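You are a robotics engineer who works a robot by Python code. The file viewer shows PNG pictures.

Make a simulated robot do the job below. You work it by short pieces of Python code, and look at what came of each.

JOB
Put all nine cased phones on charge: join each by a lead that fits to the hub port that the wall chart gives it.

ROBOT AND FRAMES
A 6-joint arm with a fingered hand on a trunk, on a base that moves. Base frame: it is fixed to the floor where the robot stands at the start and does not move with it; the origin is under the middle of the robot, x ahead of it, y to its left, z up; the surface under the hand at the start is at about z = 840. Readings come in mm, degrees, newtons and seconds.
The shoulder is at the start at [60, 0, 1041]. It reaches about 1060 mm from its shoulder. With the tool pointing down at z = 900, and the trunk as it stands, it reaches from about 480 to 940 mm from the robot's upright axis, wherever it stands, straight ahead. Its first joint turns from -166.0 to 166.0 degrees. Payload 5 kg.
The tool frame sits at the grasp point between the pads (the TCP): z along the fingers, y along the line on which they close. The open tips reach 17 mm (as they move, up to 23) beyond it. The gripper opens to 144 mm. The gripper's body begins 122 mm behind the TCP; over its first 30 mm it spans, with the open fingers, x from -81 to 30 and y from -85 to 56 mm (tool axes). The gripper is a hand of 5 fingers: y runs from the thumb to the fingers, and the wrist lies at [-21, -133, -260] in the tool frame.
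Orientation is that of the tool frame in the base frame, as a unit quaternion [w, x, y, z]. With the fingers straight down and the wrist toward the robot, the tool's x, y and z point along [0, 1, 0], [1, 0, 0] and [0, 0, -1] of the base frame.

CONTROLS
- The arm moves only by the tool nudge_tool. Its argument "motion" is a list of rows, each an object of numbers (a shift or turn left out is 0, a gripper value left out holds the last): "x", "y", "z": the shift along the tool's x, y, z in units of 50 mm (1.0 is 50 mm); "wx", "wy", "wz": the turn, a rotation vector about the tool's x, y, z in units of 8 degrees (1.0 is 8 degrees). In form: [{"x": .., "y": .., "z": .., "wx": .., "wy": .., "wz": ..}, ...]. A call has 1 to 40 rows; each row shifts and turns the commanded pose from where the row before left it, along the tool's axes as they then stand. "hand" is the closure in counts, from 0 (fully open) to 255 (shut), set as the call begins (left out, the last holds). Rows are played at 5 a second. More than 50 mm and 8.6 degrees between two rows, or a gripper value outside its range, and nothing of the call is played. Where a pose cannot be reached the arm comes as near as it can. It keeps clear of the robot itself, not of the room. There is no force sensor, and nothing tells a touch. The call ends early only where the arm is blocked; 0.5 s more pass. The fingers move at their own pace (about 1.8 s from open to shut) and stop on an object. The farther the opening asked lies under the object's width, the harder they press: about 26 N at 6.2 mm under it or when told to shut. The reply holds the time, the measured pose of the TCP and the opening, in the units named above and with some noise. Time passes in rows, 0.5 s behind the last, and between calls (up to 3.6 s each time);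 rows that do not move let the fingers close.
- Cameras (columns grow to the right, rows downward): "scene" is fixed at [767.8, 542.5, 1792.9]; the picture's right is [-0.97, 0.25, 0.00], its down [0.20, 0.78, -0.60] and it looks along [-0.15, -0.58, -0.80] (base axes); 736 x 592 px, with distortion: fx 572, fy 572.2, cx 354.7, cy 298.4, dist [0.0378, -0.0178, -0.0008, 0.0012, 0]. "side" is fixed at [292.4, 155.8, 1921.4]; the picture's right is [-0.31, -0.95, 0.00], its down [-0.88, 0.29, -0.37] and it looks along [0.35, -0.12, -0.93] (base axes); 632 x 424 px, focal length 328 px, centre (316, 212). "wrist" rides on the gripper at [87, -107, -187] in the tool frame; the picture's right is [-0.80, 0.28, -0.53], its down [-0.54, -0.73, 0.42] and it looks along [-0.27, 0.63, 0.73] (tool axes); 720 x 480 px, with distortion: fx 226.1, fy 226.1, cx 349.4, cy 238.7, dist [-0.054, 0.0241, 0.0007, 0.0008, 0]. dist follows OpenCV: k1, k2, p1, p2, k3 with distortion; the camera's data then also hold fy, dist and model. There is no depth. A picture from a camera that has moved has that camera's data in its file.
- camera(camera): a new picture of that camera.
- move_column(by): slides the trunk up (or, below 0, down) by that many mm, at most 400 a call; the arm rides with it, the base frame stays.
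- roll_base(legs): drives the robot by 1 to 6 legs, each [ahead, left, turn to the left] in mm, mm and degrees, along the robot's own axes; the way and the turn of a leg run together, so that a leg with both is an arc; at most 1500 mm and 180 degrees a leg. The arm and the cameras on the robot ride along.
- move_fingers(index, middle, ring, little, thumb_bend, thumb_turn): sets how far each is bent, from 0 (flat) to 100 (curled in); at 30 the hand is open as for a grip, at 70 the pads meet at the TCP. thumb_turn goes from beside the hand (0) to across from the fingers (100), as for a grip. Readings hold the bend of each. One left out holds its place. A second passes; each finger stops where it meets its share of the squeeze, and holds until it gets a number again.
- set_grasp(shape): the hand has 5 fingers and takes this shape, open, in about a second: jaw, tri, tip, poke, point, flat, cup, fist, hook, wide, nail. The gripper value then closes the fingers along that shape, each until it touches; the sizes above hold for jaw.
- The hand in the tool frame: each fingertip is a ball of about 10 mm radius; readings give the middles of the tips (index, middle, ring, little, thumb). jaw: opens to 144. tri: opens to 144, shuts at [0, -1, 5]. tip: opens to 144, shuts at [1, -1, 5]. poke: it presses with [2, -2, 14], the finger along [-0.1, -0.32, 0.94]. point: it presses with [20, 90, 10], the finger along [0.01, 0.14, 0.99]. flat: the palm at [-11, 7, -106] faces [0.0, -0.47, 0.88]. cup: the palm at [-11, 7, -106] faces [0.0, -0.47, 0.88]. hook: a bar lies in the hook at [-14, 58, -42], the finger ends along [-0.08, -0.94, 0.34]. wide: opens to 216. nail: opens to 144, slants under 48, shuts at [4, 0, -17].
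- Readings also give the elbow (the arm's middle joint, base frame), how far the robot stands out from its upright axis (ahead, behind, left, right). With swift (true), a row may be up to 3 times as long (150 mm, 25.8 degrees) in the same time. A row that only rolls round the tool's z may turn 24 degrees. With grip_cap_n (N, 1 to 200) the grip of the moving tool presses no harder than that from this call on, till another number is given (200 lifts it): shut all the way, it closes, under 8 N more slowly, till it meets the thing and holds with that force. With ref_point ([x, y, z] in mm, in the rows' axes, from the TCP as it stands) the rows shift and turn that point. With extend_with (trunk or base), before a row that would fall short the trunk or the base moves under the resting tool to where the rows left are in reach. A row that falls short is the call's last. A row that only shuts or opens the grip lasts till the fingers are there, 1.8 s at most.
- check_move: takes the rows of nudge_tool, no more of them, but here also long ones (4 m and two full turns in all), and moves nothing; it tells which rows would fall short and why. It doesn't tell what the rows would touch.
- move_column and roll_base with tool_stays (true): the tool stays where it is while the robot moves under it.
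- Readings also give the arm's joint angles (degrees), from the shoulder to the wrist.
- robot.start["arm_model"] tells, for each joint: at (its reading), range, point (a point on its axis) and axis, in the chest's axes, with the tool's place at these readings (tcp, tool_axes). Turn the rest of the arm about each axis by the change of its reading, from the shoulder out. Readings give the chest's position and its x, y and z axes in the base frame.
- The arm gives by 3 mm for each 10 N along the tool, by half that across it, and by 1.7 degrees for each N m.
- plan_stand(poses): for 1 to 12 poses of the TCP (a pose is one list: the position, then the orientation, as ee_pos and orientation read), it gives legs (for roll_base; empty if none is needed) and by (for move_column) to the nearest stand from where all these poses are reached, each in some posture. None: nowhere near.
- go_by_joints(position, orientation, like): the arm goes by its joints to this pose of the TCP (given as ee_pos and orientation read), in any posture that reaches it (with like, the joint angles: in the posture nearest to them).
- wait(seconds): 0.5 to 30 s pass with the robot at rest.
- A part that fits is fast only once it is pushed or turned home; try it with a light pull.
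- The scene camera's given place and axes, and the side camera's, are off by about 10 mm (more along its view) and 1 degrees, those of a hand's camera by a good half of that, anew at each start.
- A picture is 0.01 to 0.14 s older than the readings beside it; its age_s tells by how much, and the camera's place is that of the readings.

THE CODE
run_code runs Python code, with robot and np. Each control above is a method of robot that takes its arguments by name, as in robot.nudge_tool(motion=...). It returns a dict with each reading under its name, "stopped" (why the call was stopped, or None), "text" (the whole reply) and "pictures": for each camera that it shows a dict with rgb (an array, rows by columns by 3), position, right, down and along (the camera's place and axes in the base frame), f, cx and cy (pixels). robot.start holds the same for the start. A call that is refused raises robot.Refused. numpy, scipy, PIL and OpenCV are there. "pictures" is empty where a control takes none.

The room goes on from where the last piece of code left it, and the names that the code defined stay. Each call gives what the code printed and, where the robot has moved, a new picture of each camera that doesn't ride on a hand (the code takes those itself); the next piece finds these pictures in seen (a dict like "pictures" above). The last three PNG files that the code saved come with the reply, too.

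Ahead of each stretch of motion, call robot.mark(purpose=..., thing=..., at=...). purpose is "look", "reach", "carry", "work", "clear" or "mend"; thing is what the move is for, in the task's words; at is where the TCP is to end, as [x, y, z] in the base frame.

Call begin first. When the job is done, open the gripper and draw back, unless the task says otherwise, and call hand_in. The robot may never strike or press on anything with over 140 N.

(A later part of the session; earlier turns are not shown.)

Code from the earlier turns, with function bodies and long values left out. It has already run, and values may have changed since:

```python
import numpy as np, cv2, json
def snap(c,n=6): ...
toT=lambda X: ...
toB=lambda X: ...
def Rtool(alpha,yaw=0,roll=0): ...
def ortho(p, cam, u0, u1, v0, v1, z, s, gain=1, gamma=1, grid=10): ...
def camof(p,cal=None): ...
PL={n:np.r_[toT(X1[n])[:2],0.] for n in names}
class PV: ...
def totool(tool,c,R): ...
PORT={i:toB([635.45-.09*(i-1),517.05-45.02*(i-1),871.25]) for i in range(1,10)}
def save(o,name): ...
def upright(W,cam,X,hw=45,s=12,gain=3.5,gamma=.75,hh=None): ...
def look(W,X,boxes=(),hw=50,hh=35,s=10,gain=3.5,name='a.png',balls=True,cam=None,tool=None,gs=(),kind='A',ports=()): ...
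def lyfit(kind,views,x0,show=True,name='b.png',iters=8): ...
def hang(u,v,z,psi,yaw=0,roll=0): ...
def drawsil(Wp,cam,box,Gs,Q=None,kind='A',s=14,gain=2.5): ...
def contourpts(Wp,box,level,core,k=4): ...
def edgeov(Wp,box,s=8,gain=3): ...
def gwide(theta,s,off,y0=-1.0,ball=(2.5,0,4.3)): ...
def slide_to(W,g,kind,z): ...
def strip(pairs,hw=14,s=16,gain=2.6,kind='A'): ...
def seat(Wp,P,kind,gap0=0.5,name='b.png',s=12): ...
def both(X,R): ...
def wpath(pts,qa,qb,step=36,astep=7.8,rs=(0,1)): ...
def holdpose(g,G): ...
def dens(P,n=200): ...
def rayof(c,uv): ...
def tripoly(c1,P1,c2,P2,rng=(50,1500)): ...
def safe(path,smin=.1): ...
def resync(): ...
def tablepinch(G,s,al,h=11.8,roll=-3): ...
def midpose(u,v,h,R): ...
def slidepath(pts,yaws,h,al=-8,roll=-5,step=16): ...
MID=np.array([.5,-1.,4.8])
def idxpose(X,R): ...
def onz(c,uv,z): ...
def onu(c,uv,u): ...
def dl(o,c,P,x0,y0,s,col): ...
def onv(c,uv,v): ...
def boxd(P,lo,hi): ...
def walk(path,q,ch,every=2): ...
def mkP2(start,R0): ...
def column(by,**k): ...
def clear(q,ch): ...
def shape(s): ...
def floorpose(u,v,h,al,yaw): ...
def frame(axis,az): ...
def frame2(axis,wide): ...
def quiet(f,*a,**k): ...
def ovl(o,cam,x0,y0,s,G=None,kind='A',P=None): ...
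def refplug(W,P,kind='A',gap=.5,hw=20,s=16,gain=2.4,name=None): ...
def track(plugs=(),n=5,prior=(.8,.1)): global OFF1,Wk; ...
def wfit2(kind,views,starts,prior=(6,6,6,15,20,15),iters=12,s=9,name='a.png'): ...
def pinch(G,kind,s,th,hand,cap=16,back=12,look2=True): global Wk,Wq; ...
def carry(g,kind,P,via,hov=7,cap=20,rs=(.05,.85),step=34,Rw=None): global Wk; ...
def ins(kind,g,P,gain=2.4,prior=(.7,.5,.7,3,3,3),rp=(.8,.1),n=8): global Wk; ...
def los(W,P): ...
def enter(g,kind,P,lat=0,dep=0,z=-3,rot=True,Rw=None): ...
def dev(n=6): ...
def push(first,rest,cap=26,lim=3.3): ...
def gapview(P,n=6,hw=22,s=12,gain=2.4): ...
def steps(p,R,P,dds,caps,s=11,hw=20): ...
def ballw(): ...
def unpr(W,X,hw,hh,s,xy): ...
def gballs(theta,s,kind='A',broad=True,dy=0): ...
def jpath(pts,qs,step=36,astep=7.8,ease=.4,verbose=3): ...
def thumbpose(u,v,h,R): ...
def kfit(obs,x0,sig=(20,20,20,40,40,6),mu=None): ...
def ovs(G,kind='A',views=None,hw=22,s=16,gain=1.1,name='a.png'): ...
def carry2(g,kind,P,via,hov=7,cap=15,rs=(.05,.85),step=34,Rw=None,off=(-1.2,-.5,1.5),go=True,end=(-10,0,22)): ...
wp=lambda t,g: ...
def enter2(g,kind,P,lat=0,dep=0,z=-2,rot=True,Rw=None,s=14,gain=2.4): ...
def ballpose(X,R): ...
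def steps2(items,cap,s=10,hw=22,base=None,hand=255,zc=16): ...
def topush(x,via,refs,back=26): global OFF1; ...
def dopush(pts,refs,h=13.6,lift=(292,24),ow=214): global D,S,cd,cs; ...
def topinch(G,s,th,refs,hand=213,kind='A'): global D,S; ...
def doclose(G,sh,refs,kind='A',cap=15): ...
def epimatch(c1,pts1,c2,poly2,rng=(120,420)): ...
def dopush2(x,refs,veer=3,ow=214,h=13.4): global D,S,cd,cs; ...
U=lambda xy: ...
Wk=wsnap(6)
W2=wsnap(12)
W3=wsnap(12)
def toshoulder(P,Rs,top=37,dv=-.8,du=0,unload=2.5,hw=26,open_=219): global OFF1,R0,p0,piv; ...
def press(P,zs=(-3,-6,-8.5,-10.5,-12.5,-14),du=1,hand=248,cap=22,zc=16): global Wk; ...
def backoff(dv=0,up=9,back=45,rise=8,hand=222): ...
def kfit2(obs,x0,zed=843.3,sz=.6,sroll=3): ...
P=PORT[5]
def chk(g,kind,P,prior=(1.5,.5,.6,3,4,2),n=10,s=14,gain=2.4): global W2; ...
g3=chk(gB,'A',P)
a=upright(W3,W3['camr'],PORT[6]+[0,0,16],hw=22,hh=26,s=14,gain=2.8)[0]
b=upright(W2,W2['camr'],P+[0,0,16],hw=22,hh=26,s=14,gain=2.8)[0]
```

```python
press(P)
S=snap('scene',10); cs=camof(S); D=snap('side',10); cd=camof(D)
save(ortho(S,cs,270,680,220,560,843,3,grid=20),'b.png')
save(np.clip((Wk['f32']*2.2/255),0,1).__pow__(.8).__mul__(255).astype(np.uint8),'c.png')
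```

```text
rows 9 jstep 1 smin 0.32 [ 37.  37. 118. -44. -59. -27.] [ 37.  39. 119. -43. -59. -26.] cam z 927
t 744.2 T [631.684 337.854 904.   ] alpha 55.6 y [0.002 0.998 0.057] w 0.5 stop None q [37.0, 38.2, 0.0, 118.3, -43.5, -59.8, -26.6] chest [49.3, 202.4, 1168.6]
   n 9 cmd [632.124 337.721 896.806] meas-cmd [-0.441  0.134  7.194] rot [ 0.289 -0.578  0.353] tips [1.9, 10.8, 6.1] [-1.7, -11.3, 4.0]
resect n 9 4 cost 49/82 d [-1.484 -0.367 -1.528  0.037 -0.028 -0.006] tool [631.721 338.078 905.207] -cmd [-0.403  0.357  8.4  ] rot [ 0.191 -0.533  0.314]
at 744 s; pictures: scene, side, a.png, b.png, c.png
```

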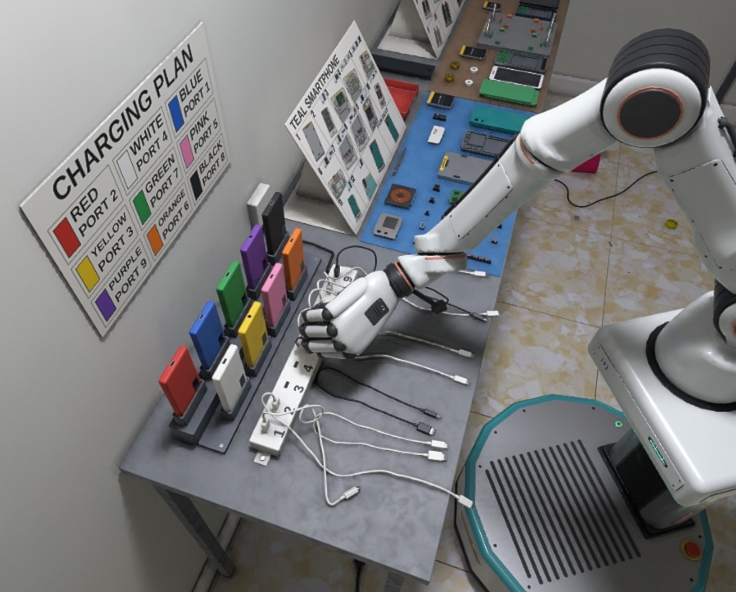

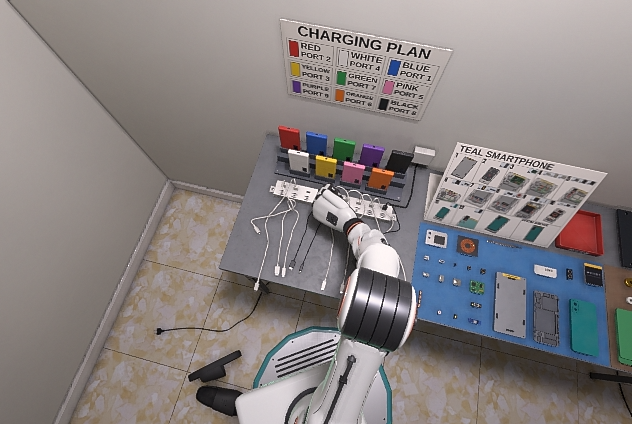

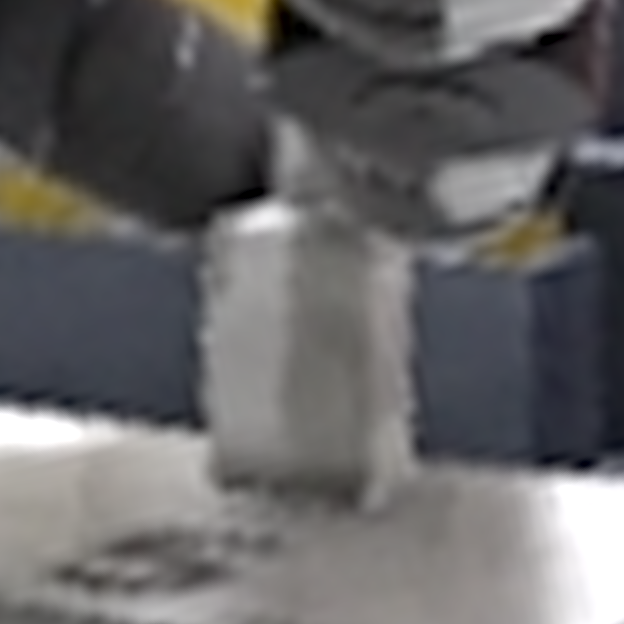

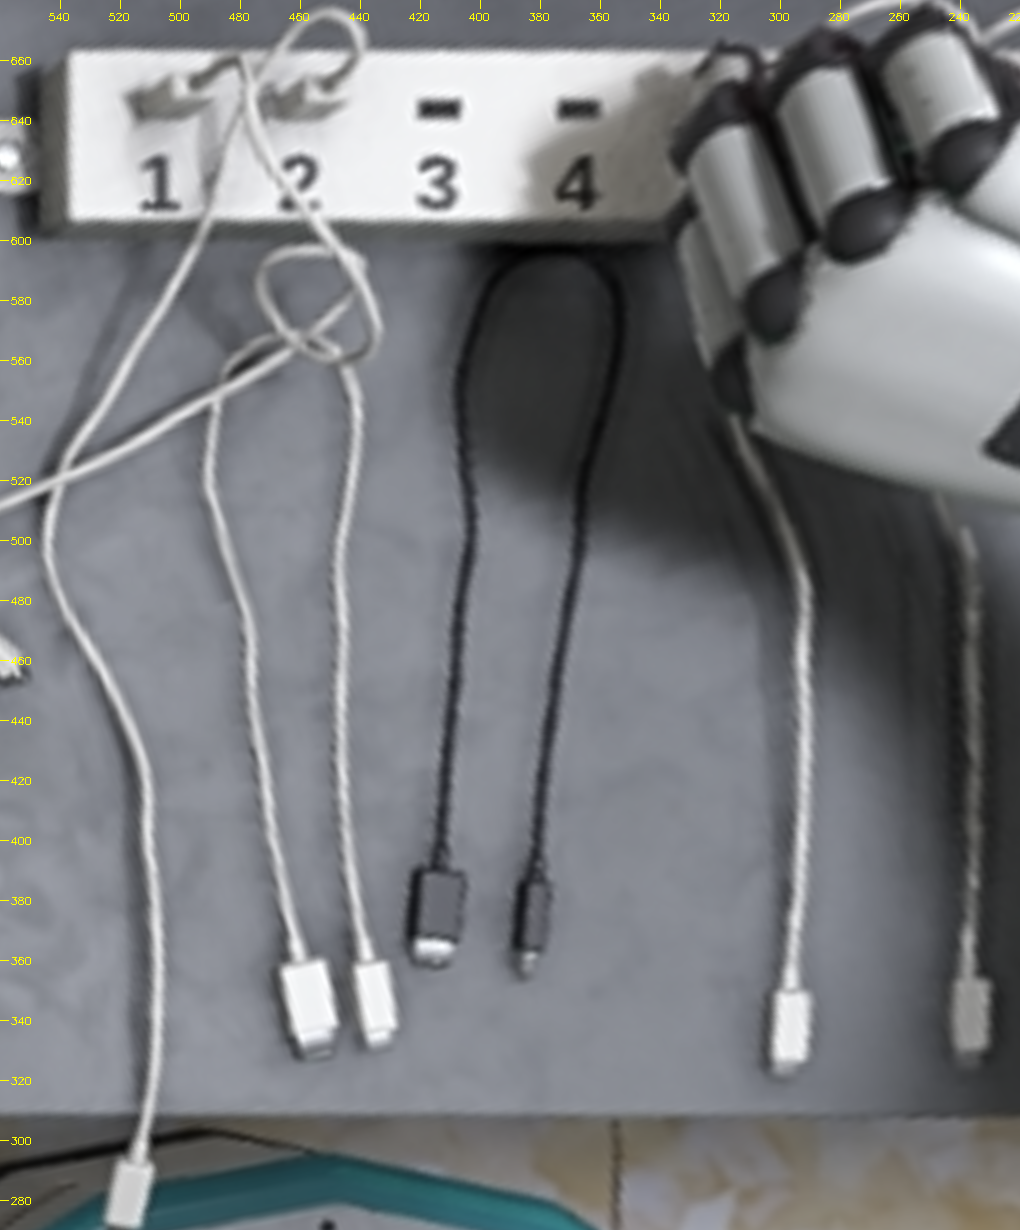

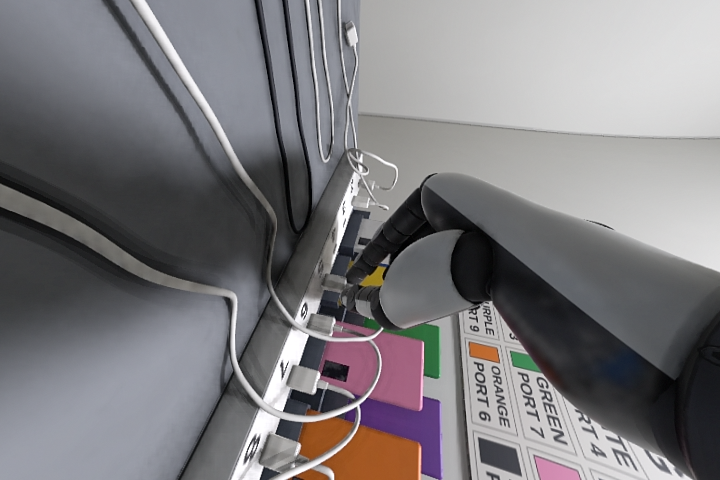

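```python
xA3=lyfit('A',[(S,cs),(D,cd)],[349.5,459,15],name='a.png'); xC3=lyfit('C',[(S,cs),(D,cd)],[347,437,9.6],name='b.png')
xA4=lyfit('A',[(S,cs),(D,cd)],PL['A4'],show=False)
print(MID)
```

```text
lyfit A [347.994 459.028  10.19 ] sd [0.032 0.02  0.114] cost 2.75
lyfit C [347.91  436.679   7.989] sd [0.041 0.024 0.159] cost 2.89
lyfit A [378.597 415.198  -6.913] sd [0.018 0.016 0.107] cost 4.91
[ 0.5 -1.   4.8]
at 744 s; pictures: a.png, b.png
```

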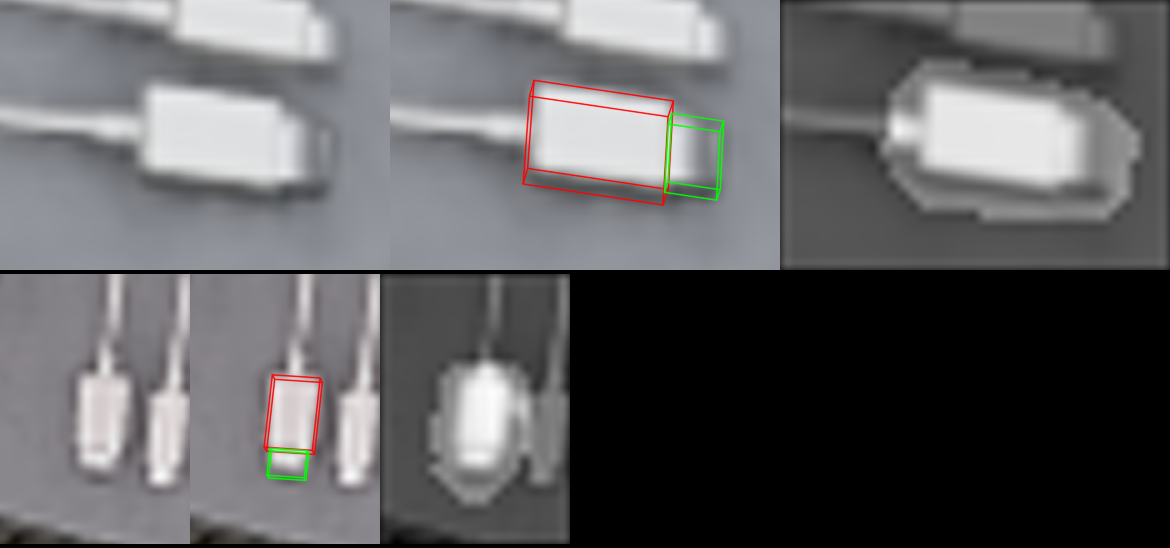

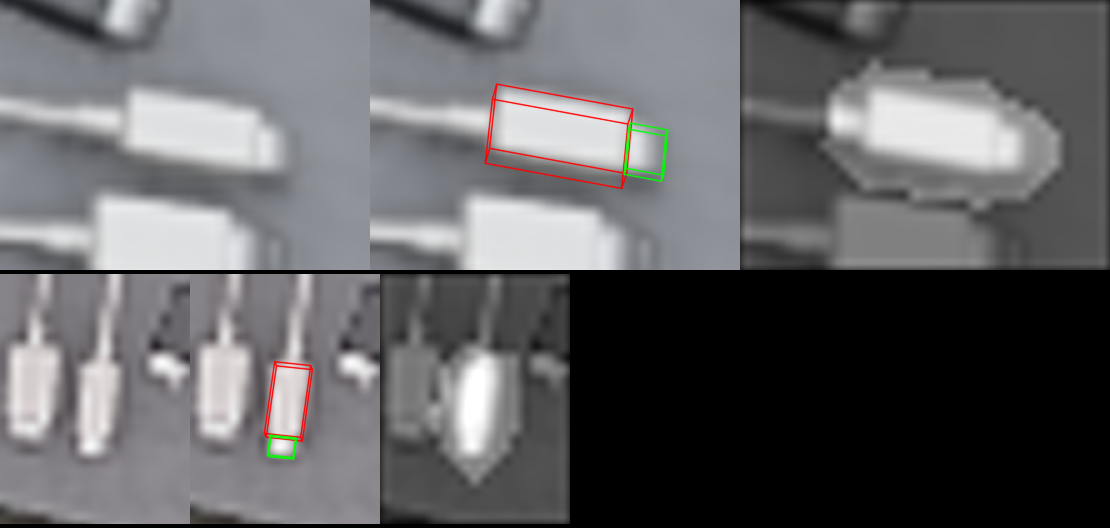

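```python
backoff(dv=6)
PL['A3']=xA3; PL['C3']=xC3
THING="lead 3's hub plug"
topush([348,465.5,0],[(520,395,935)],['A3','C3'])
look(Wk,toB([358,455,845]),boxes=['A3','C3'],hw=50,hh=35,s=9,gain=2.4,tool=Wk['tool'],cam=Wk['camr'],name='b.png')
ft=np.array(Wk['read']['fingertips']); print(toT(Wk['tool'][0]+Wk['tool'][1]@ft[0]),toT(Wk['tool'][0]+Wk['tool'][1]@ft[4]))
```

```text
rows 5 jstep 4 smin 0.32 [ 36.  33. 118. -44. -61. -30.] [ 37.  38. 127. -40. -59. -26.] cam z 933
t 745.7 T [585.959 344.846 914.6  ] alpha 55.2 y [0.006 0.999 0.052] w 21.2 stop None q [36.5, 32.6, 0.0, 127.1, -40.6, -61.1, -29.5] chest [50.6, 202.5, 1168.5]
   n 5 cmd [587.124 343.721 913.806] meas-cmd [-1.166  1.126  0.794] rot [ 0.    -0.123  0.163] tips [1.3, 18.8, 5.6] [-0.3, -20.4, 4.2]
  min {'slab': 10, 'leg': 111, 'slip': 832, 'hub': 37, 'ph': 106, 'wall': 261, 'ph2': 161, 'cords': -3, 'base': 585, 'floor': 874}
   rows 15 jstep 17 smin 0.22 [  18.   19.  115. -116.  -58.  -27.] [ 36.  31. 129. -42. -38.  83.] cam z 956
t 749.0 T [376.681 469.959 865.9  ] alpha -8.1 y [-0.003  0.998 -0.068] w 5.0 stop None q [17.4, 30.4, 0.0, 116.8, -113.5, -51.3, 78.8] chest [50.8, 203.0, 1168.6]
   n 15 cmd [376.063 468.824 865.603] meas-cmd [0.618 1.135 0.297] rot [0.076 0.058 0.181] tips [2.4, 11.7, 5.8] [-0.1, -14.1, 4.5]
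resect n 20 2 cost 32/142 d [ 0.105  0.529 -0.157  0.024  0.082 -0.059] tool [375.321 468.343 866.261] -cmd [-0.743 -0.482  0.658] rot [ 0.021 -0.063  0.21 ]
[372.102 479.627 860.049] [374.85  453.965 862.779]
at 749 s; pictures: scene, side, b.png
```

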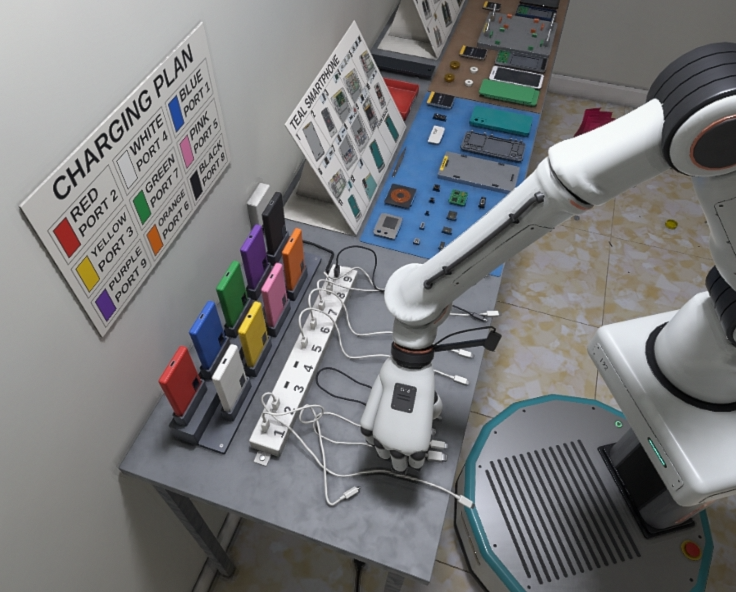

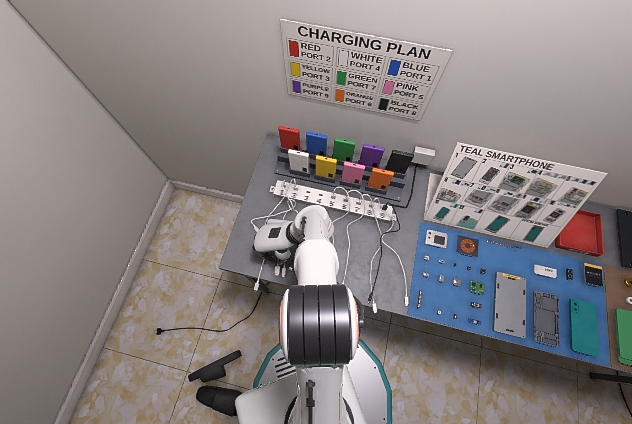

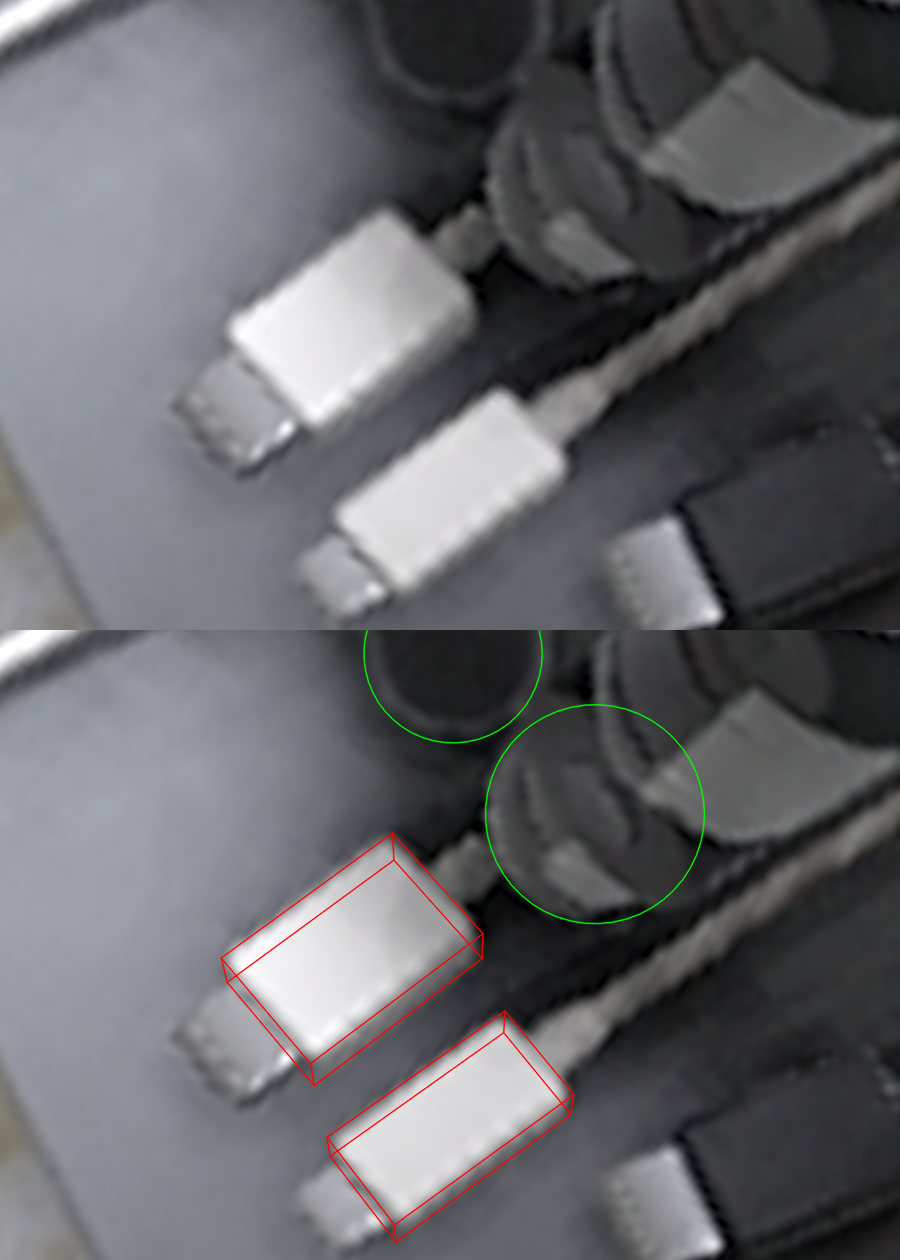

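```python
X=dopush2([348,464.5,0],[],veer=6)
```

```text
rows 11 jstep 2 smin 0.29 [  14.   25.  117. -113.  -51.   69.] [  18.   31.  130. -106.  -45.   78.] cam z 1060
t 751.5 T [299.521 474.368 856.6  ] alpha -8.0 y [-0.001  0.998 -0.068] w 5.0 stop None q [13.8, 24.7, 0.0, 129.7, -106.3, -44.9, 69.2] chest [50.2, 202.9, 1168.1]
   n 11 cmd [299.706 472.806 855.544] meas-cmd [-0.185  1.562  1.056] rot [ 0.102 -0.058  0.073] tips [2.4, 11.7, 5.8] [-0.1, -14.1, 4.5]
   rows 3 jstep 8 smin 0.32 [  16.   26.  123. -107.  -58.   73.] [  18.   29.  127. -107.  -50.   78.] cam z 1068
t 752.4 T [305.417 473.536 870.5  ] alpha -16.1 y [-0.001  1.     0.001] w 21.4 stop None q [18.0, 28.9, 0.0, 123.4, -107.2, -57.8, 78.5] chest [50.3, 202.8, 1168.1]
   n 3 cmd [306.546 472.482 868.818] meas-cmd [-1.129  1.055  1.682] rot [0.055 0.074 0.036] tips [1.0, 21.3, 5.8] [0.0, -21.8, 3.1]
resect n 18 0 cost 9/42 d [ 0.063 -0.04  -0.078  0.007  0.038  0.026] tool [306.135 471.773 870.416] -cmd [-0.412 -0.709  1.598] rot [0.133 0.189 0.104]
at 752 s; pictures: scene, side, a.png, b.png
```

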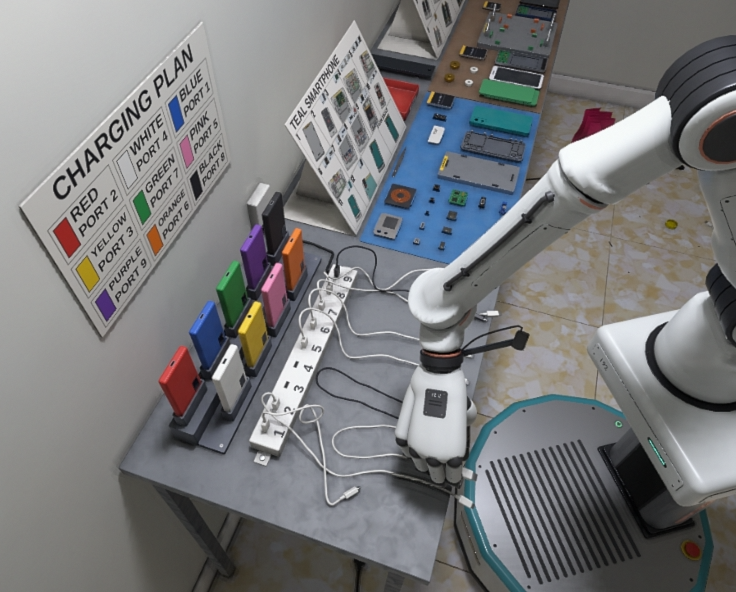

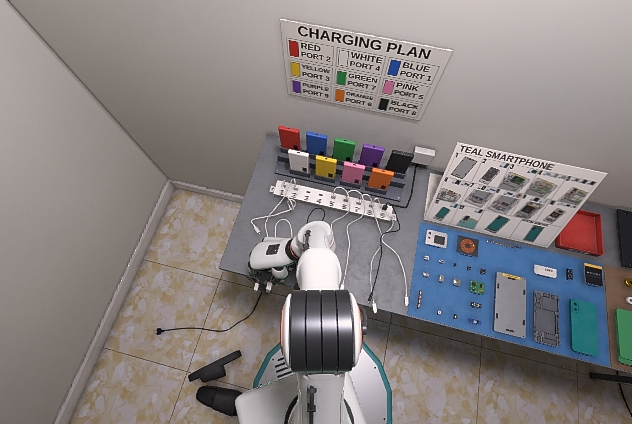

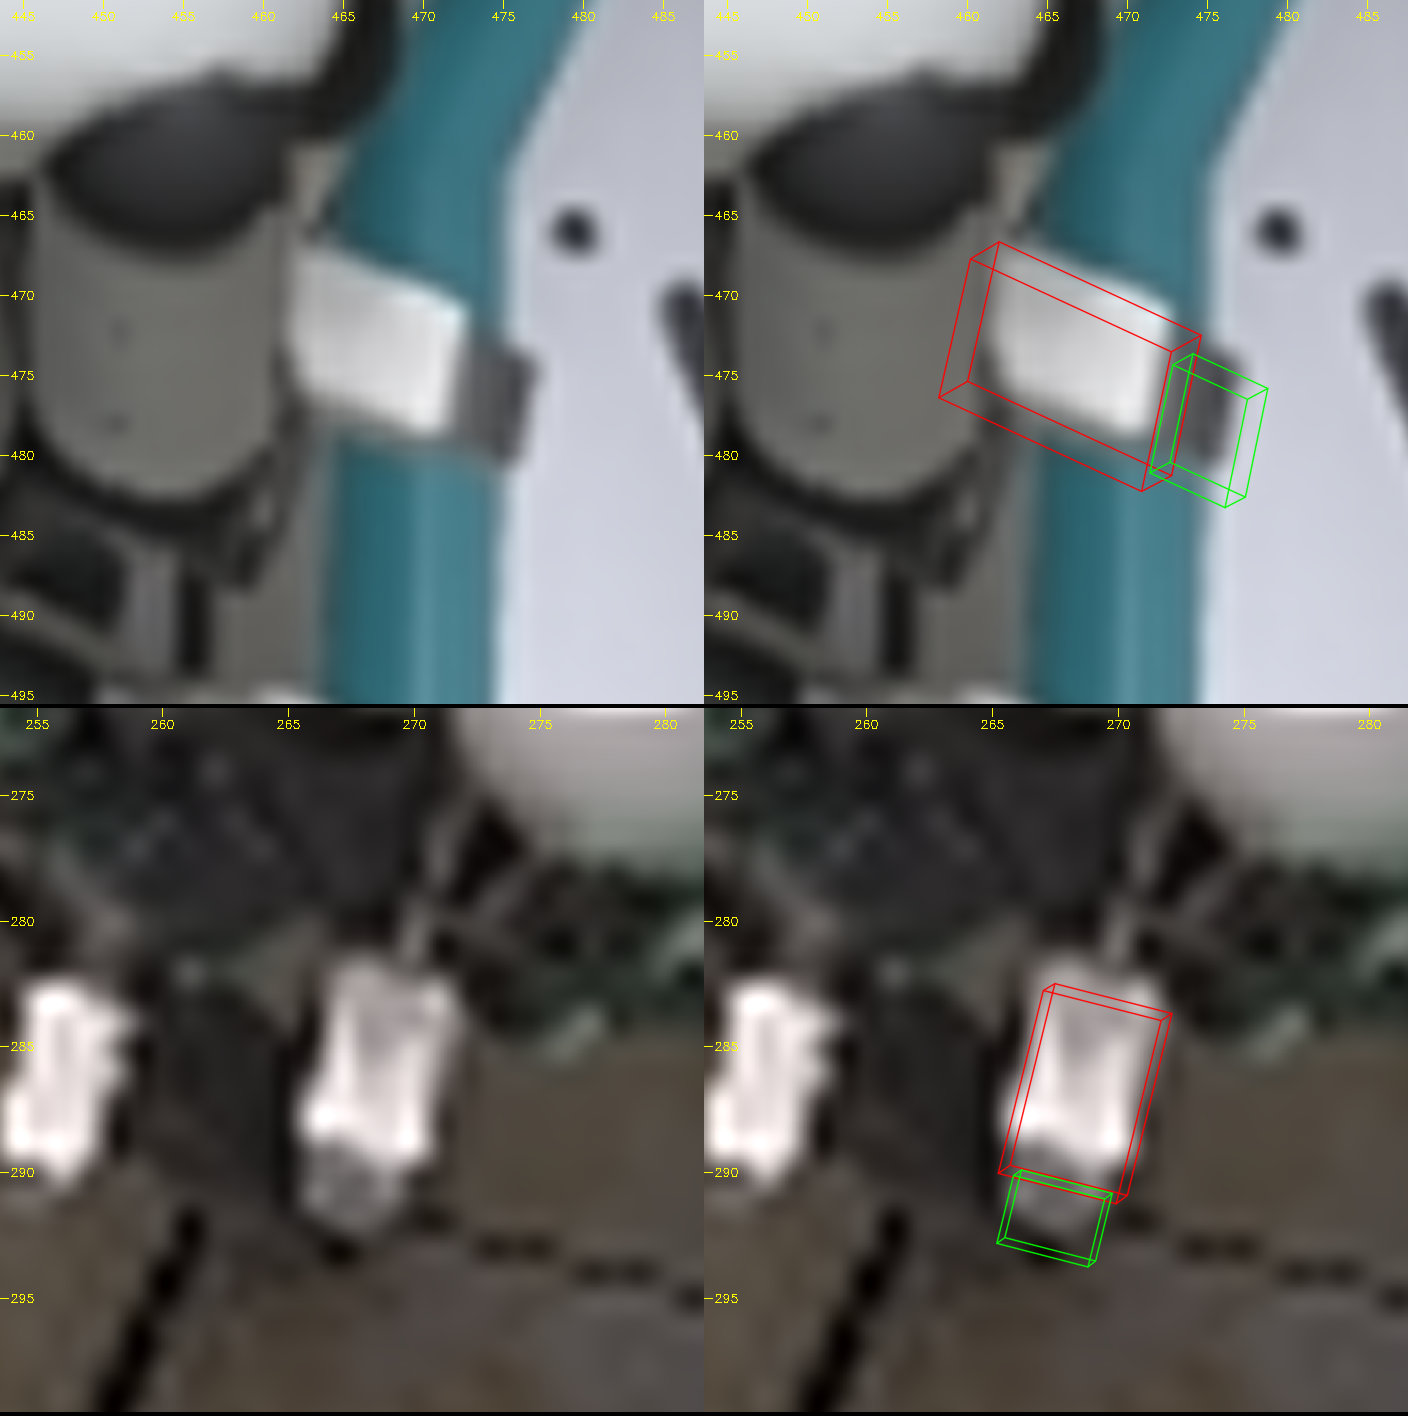

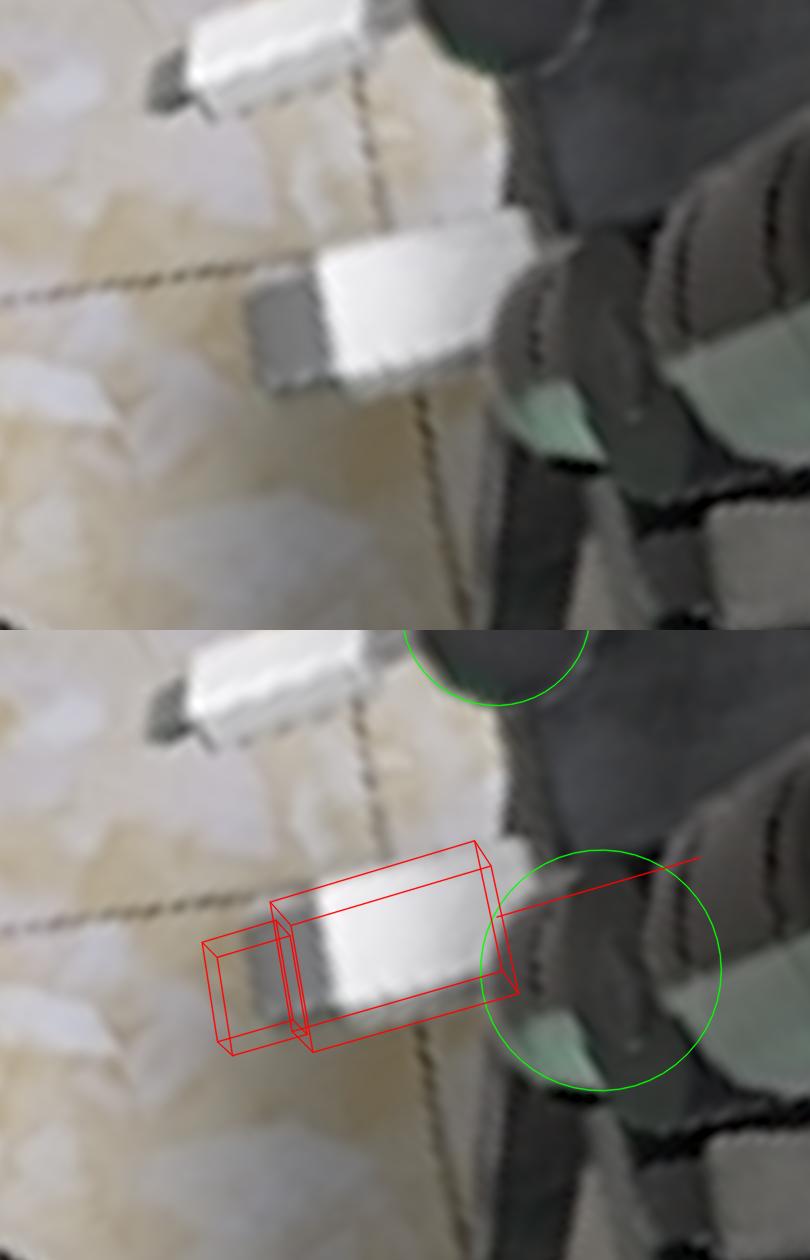

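```python
def mkobs(wr,sc=(),sd=(),a_=11.7,b_=7.5,c_=3.3,view=(45,35,9)):
    K={'tl':(-a_,b_,c_),'tr':(-a_,-b_,c_),'cl':(a_,b_,c_),'cr':(a_,-b_,c_)}
    return [(Wk['camr'],np.ravel(unpr(Wk,X,*view,xy)),K[k]) for k,xy in dict(wr).items()]+[(cs,np.array(xy),K[k]) for k,xy in dict(sc).items()]+[(cd,np.array(xy),K[k]) for k,xy in dict(sd).items()]
obs=mkobs(dict(tl=(316,254),tr=(339,376),cl=(524,209)),dict(tr=(472.75,470.75),tl=(471.0,478.75)),dict(cl=(267.0,281.1),cr=(271.5,282.5),tl=(265.4,288.3),tr=(270.4,289.5)))
x=kfit2(obs,[294,469,840,8,0,0]); G=hang(*x); ovs(G)
look(Wk,X,hw=45,hh=35,s=9,gain=2.2,gs=[totool(Wk['tool'],*G)],tool=Wk['tool'],cam=Wk['camr'],name='b.png')
save(ortho(Wk,Wk['camr'],270,420,350,520,845,6,gain=2.6,gamma=.8,grid=10),'c.png')
```

```text
kfit [292.9 469.4 840.4   9.6  -0.2  -0.5] res [-0.2 -0.2 -0.4 -0.2  0.  -0.5 -0.5 -0.3 -0.5 -0.   0.7  0.1  0.6 -0.1  0.3  0.1 -0.2  0. ] [-0.2 -0.2]
at 752 s; pictures: a.png, b.png, c.png
```

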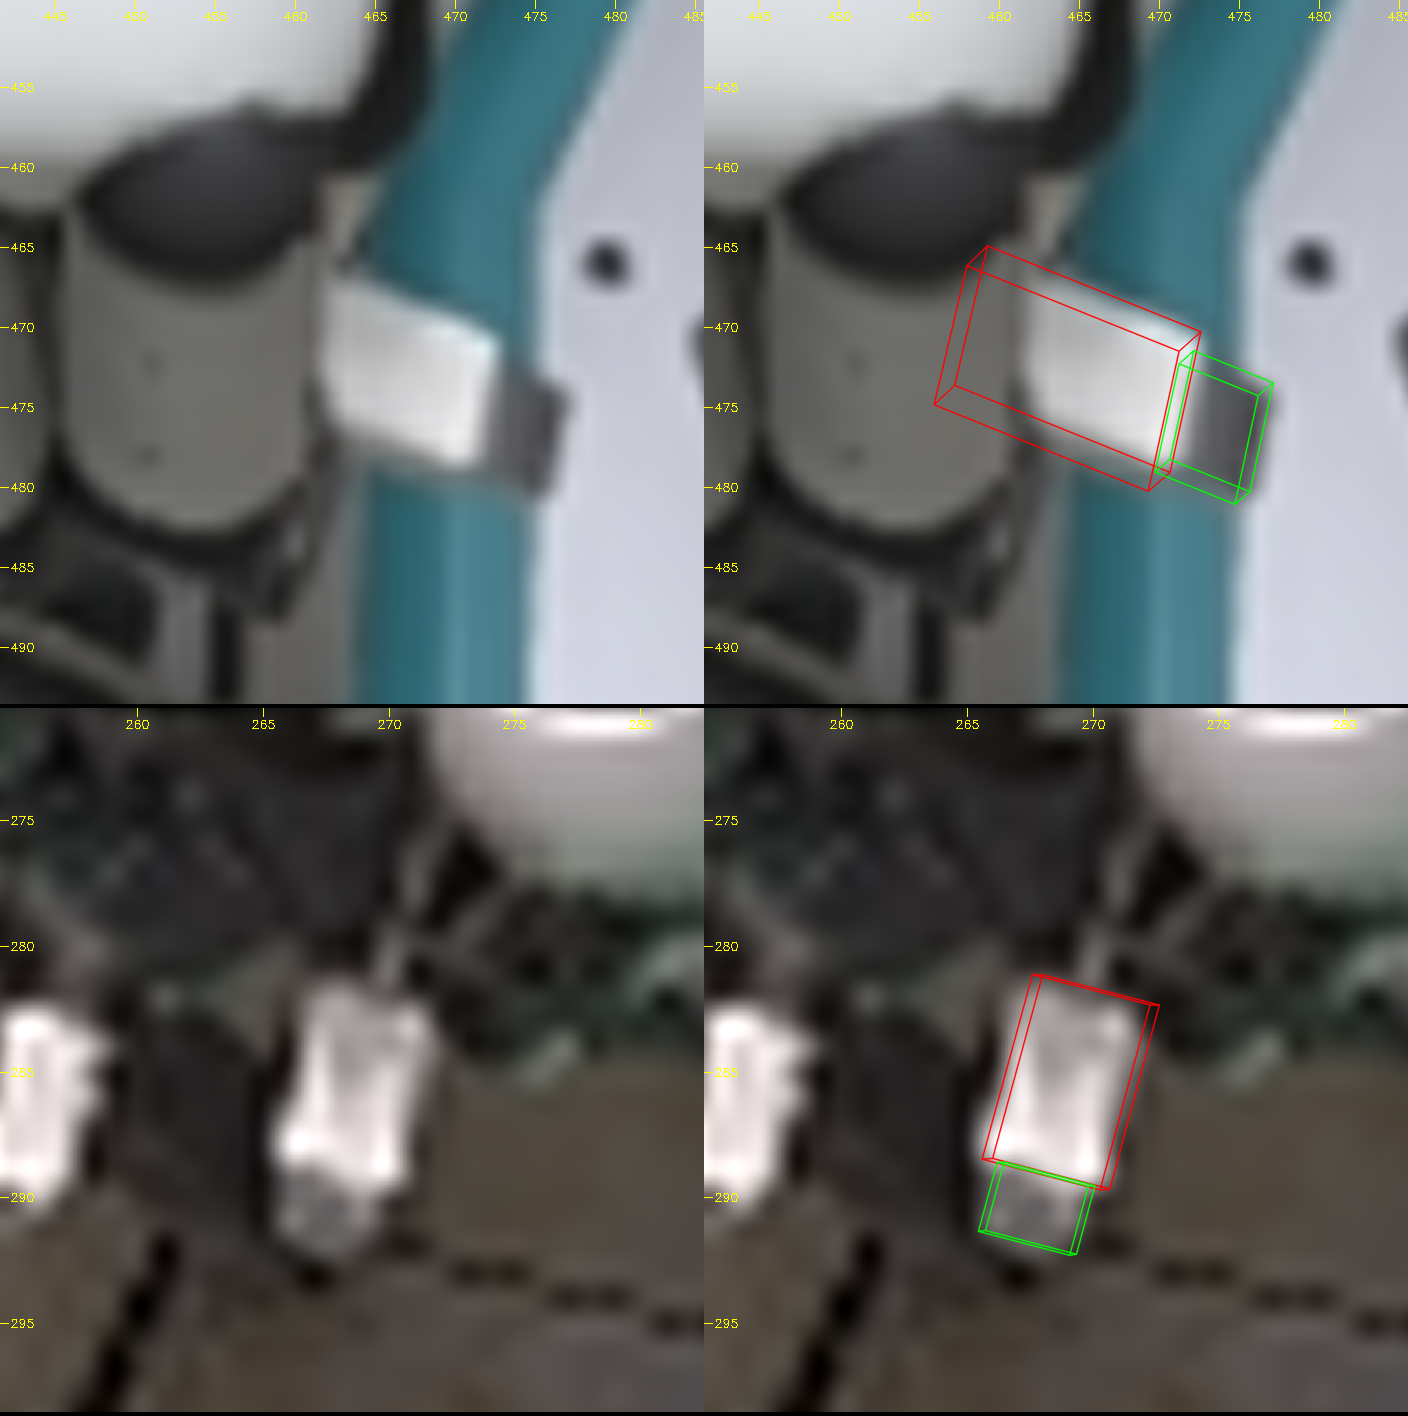

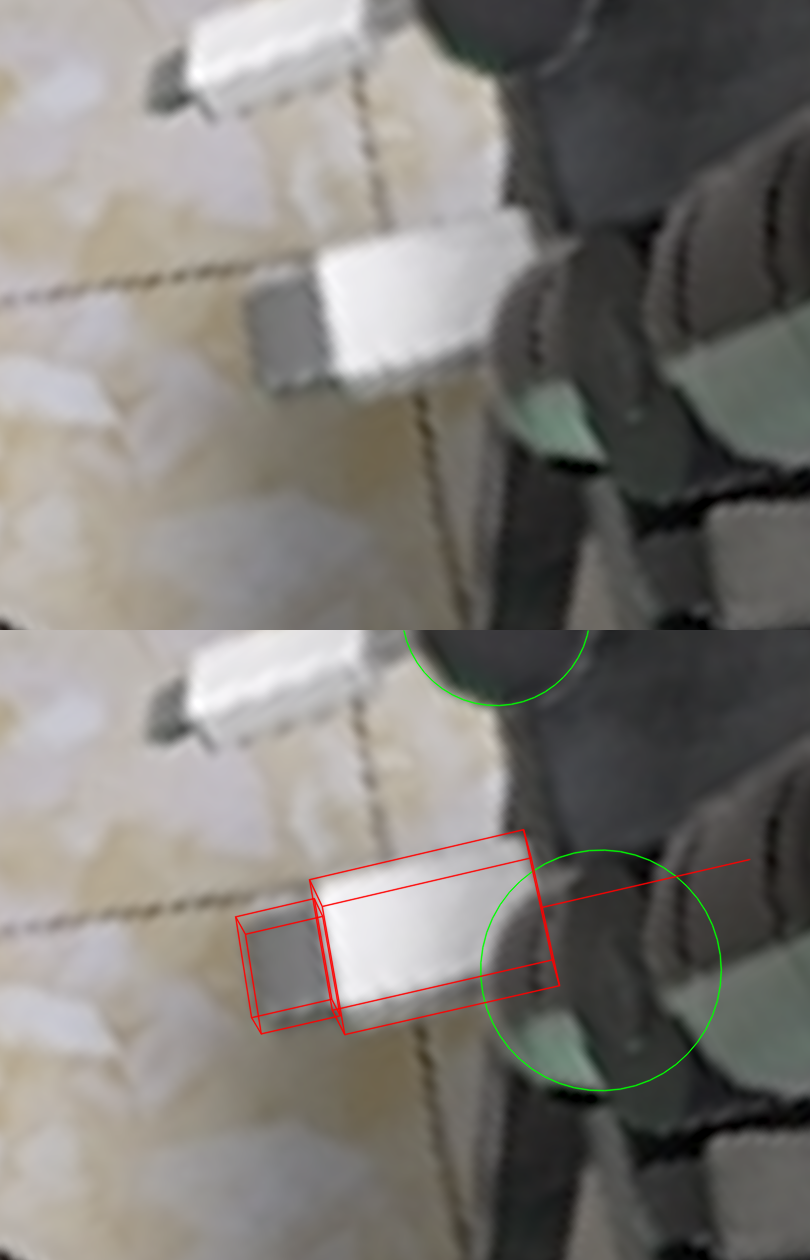

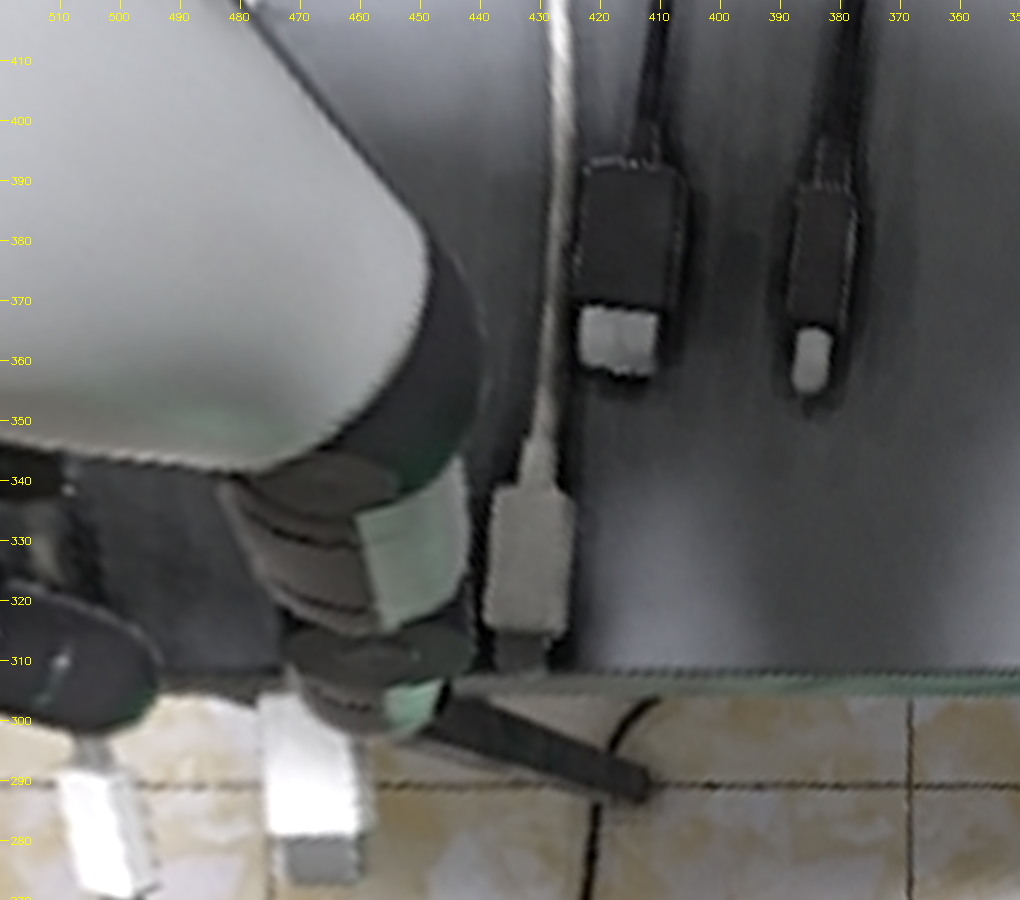

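```python
OFF1=np.array([-.5,-.6,.9])
topinch(G,13.2,56,[])
```

```text
[297.316 471.031 843.759] [[-0.91  0.01  0.41]
 [ 0.    1.   -0.01]
 [-0.41 -0.01 -0.91]]
  min {'slab': -1, 'leg': 92, 'slip': 781, 'hub': 180, 'ph': 223, 'wall': 367, 'ph2': 270, 'cords': 83, 'base': 546, 'floor': 852}
   rows 5 jstep 4 smin 0.38 [  18.   31.  118. -109.  -64.   80.] [  19.   37.  122. -108.  -59.   86.] cam z 1051
t 753.8 T [297.406 471.929 844.8  ] alpha -24.6 y [ 0.006  1.    -0.006] w 21.4 stop None q [18.9, 36.7, 0.0, 117.9, -108.3, -63.4, 85.2] chest [50.4, 202.8, 1168.1]
   n 5 cmd [297.316 471.031 843.759] meas-cmd [0.09  0.897 1.041] rot [ 0.133  0.234 -0.107] tips [1.0, 21.3, 5.8] [-0.1, -22.5, 4.0]
resect n 17 0 cost 9/40 d [ 0.027  0.2   -0.161 -0.093  0.008  0.019] tool [295.43  471.19  845.832] -cmd [-1.886  0.159  2.072] rot [ 0.035  0.067 -0.032]
ball mid in plug [0.  0.7 1.4]
at 754 s; pictures: scene, side, b.png, a.png
```

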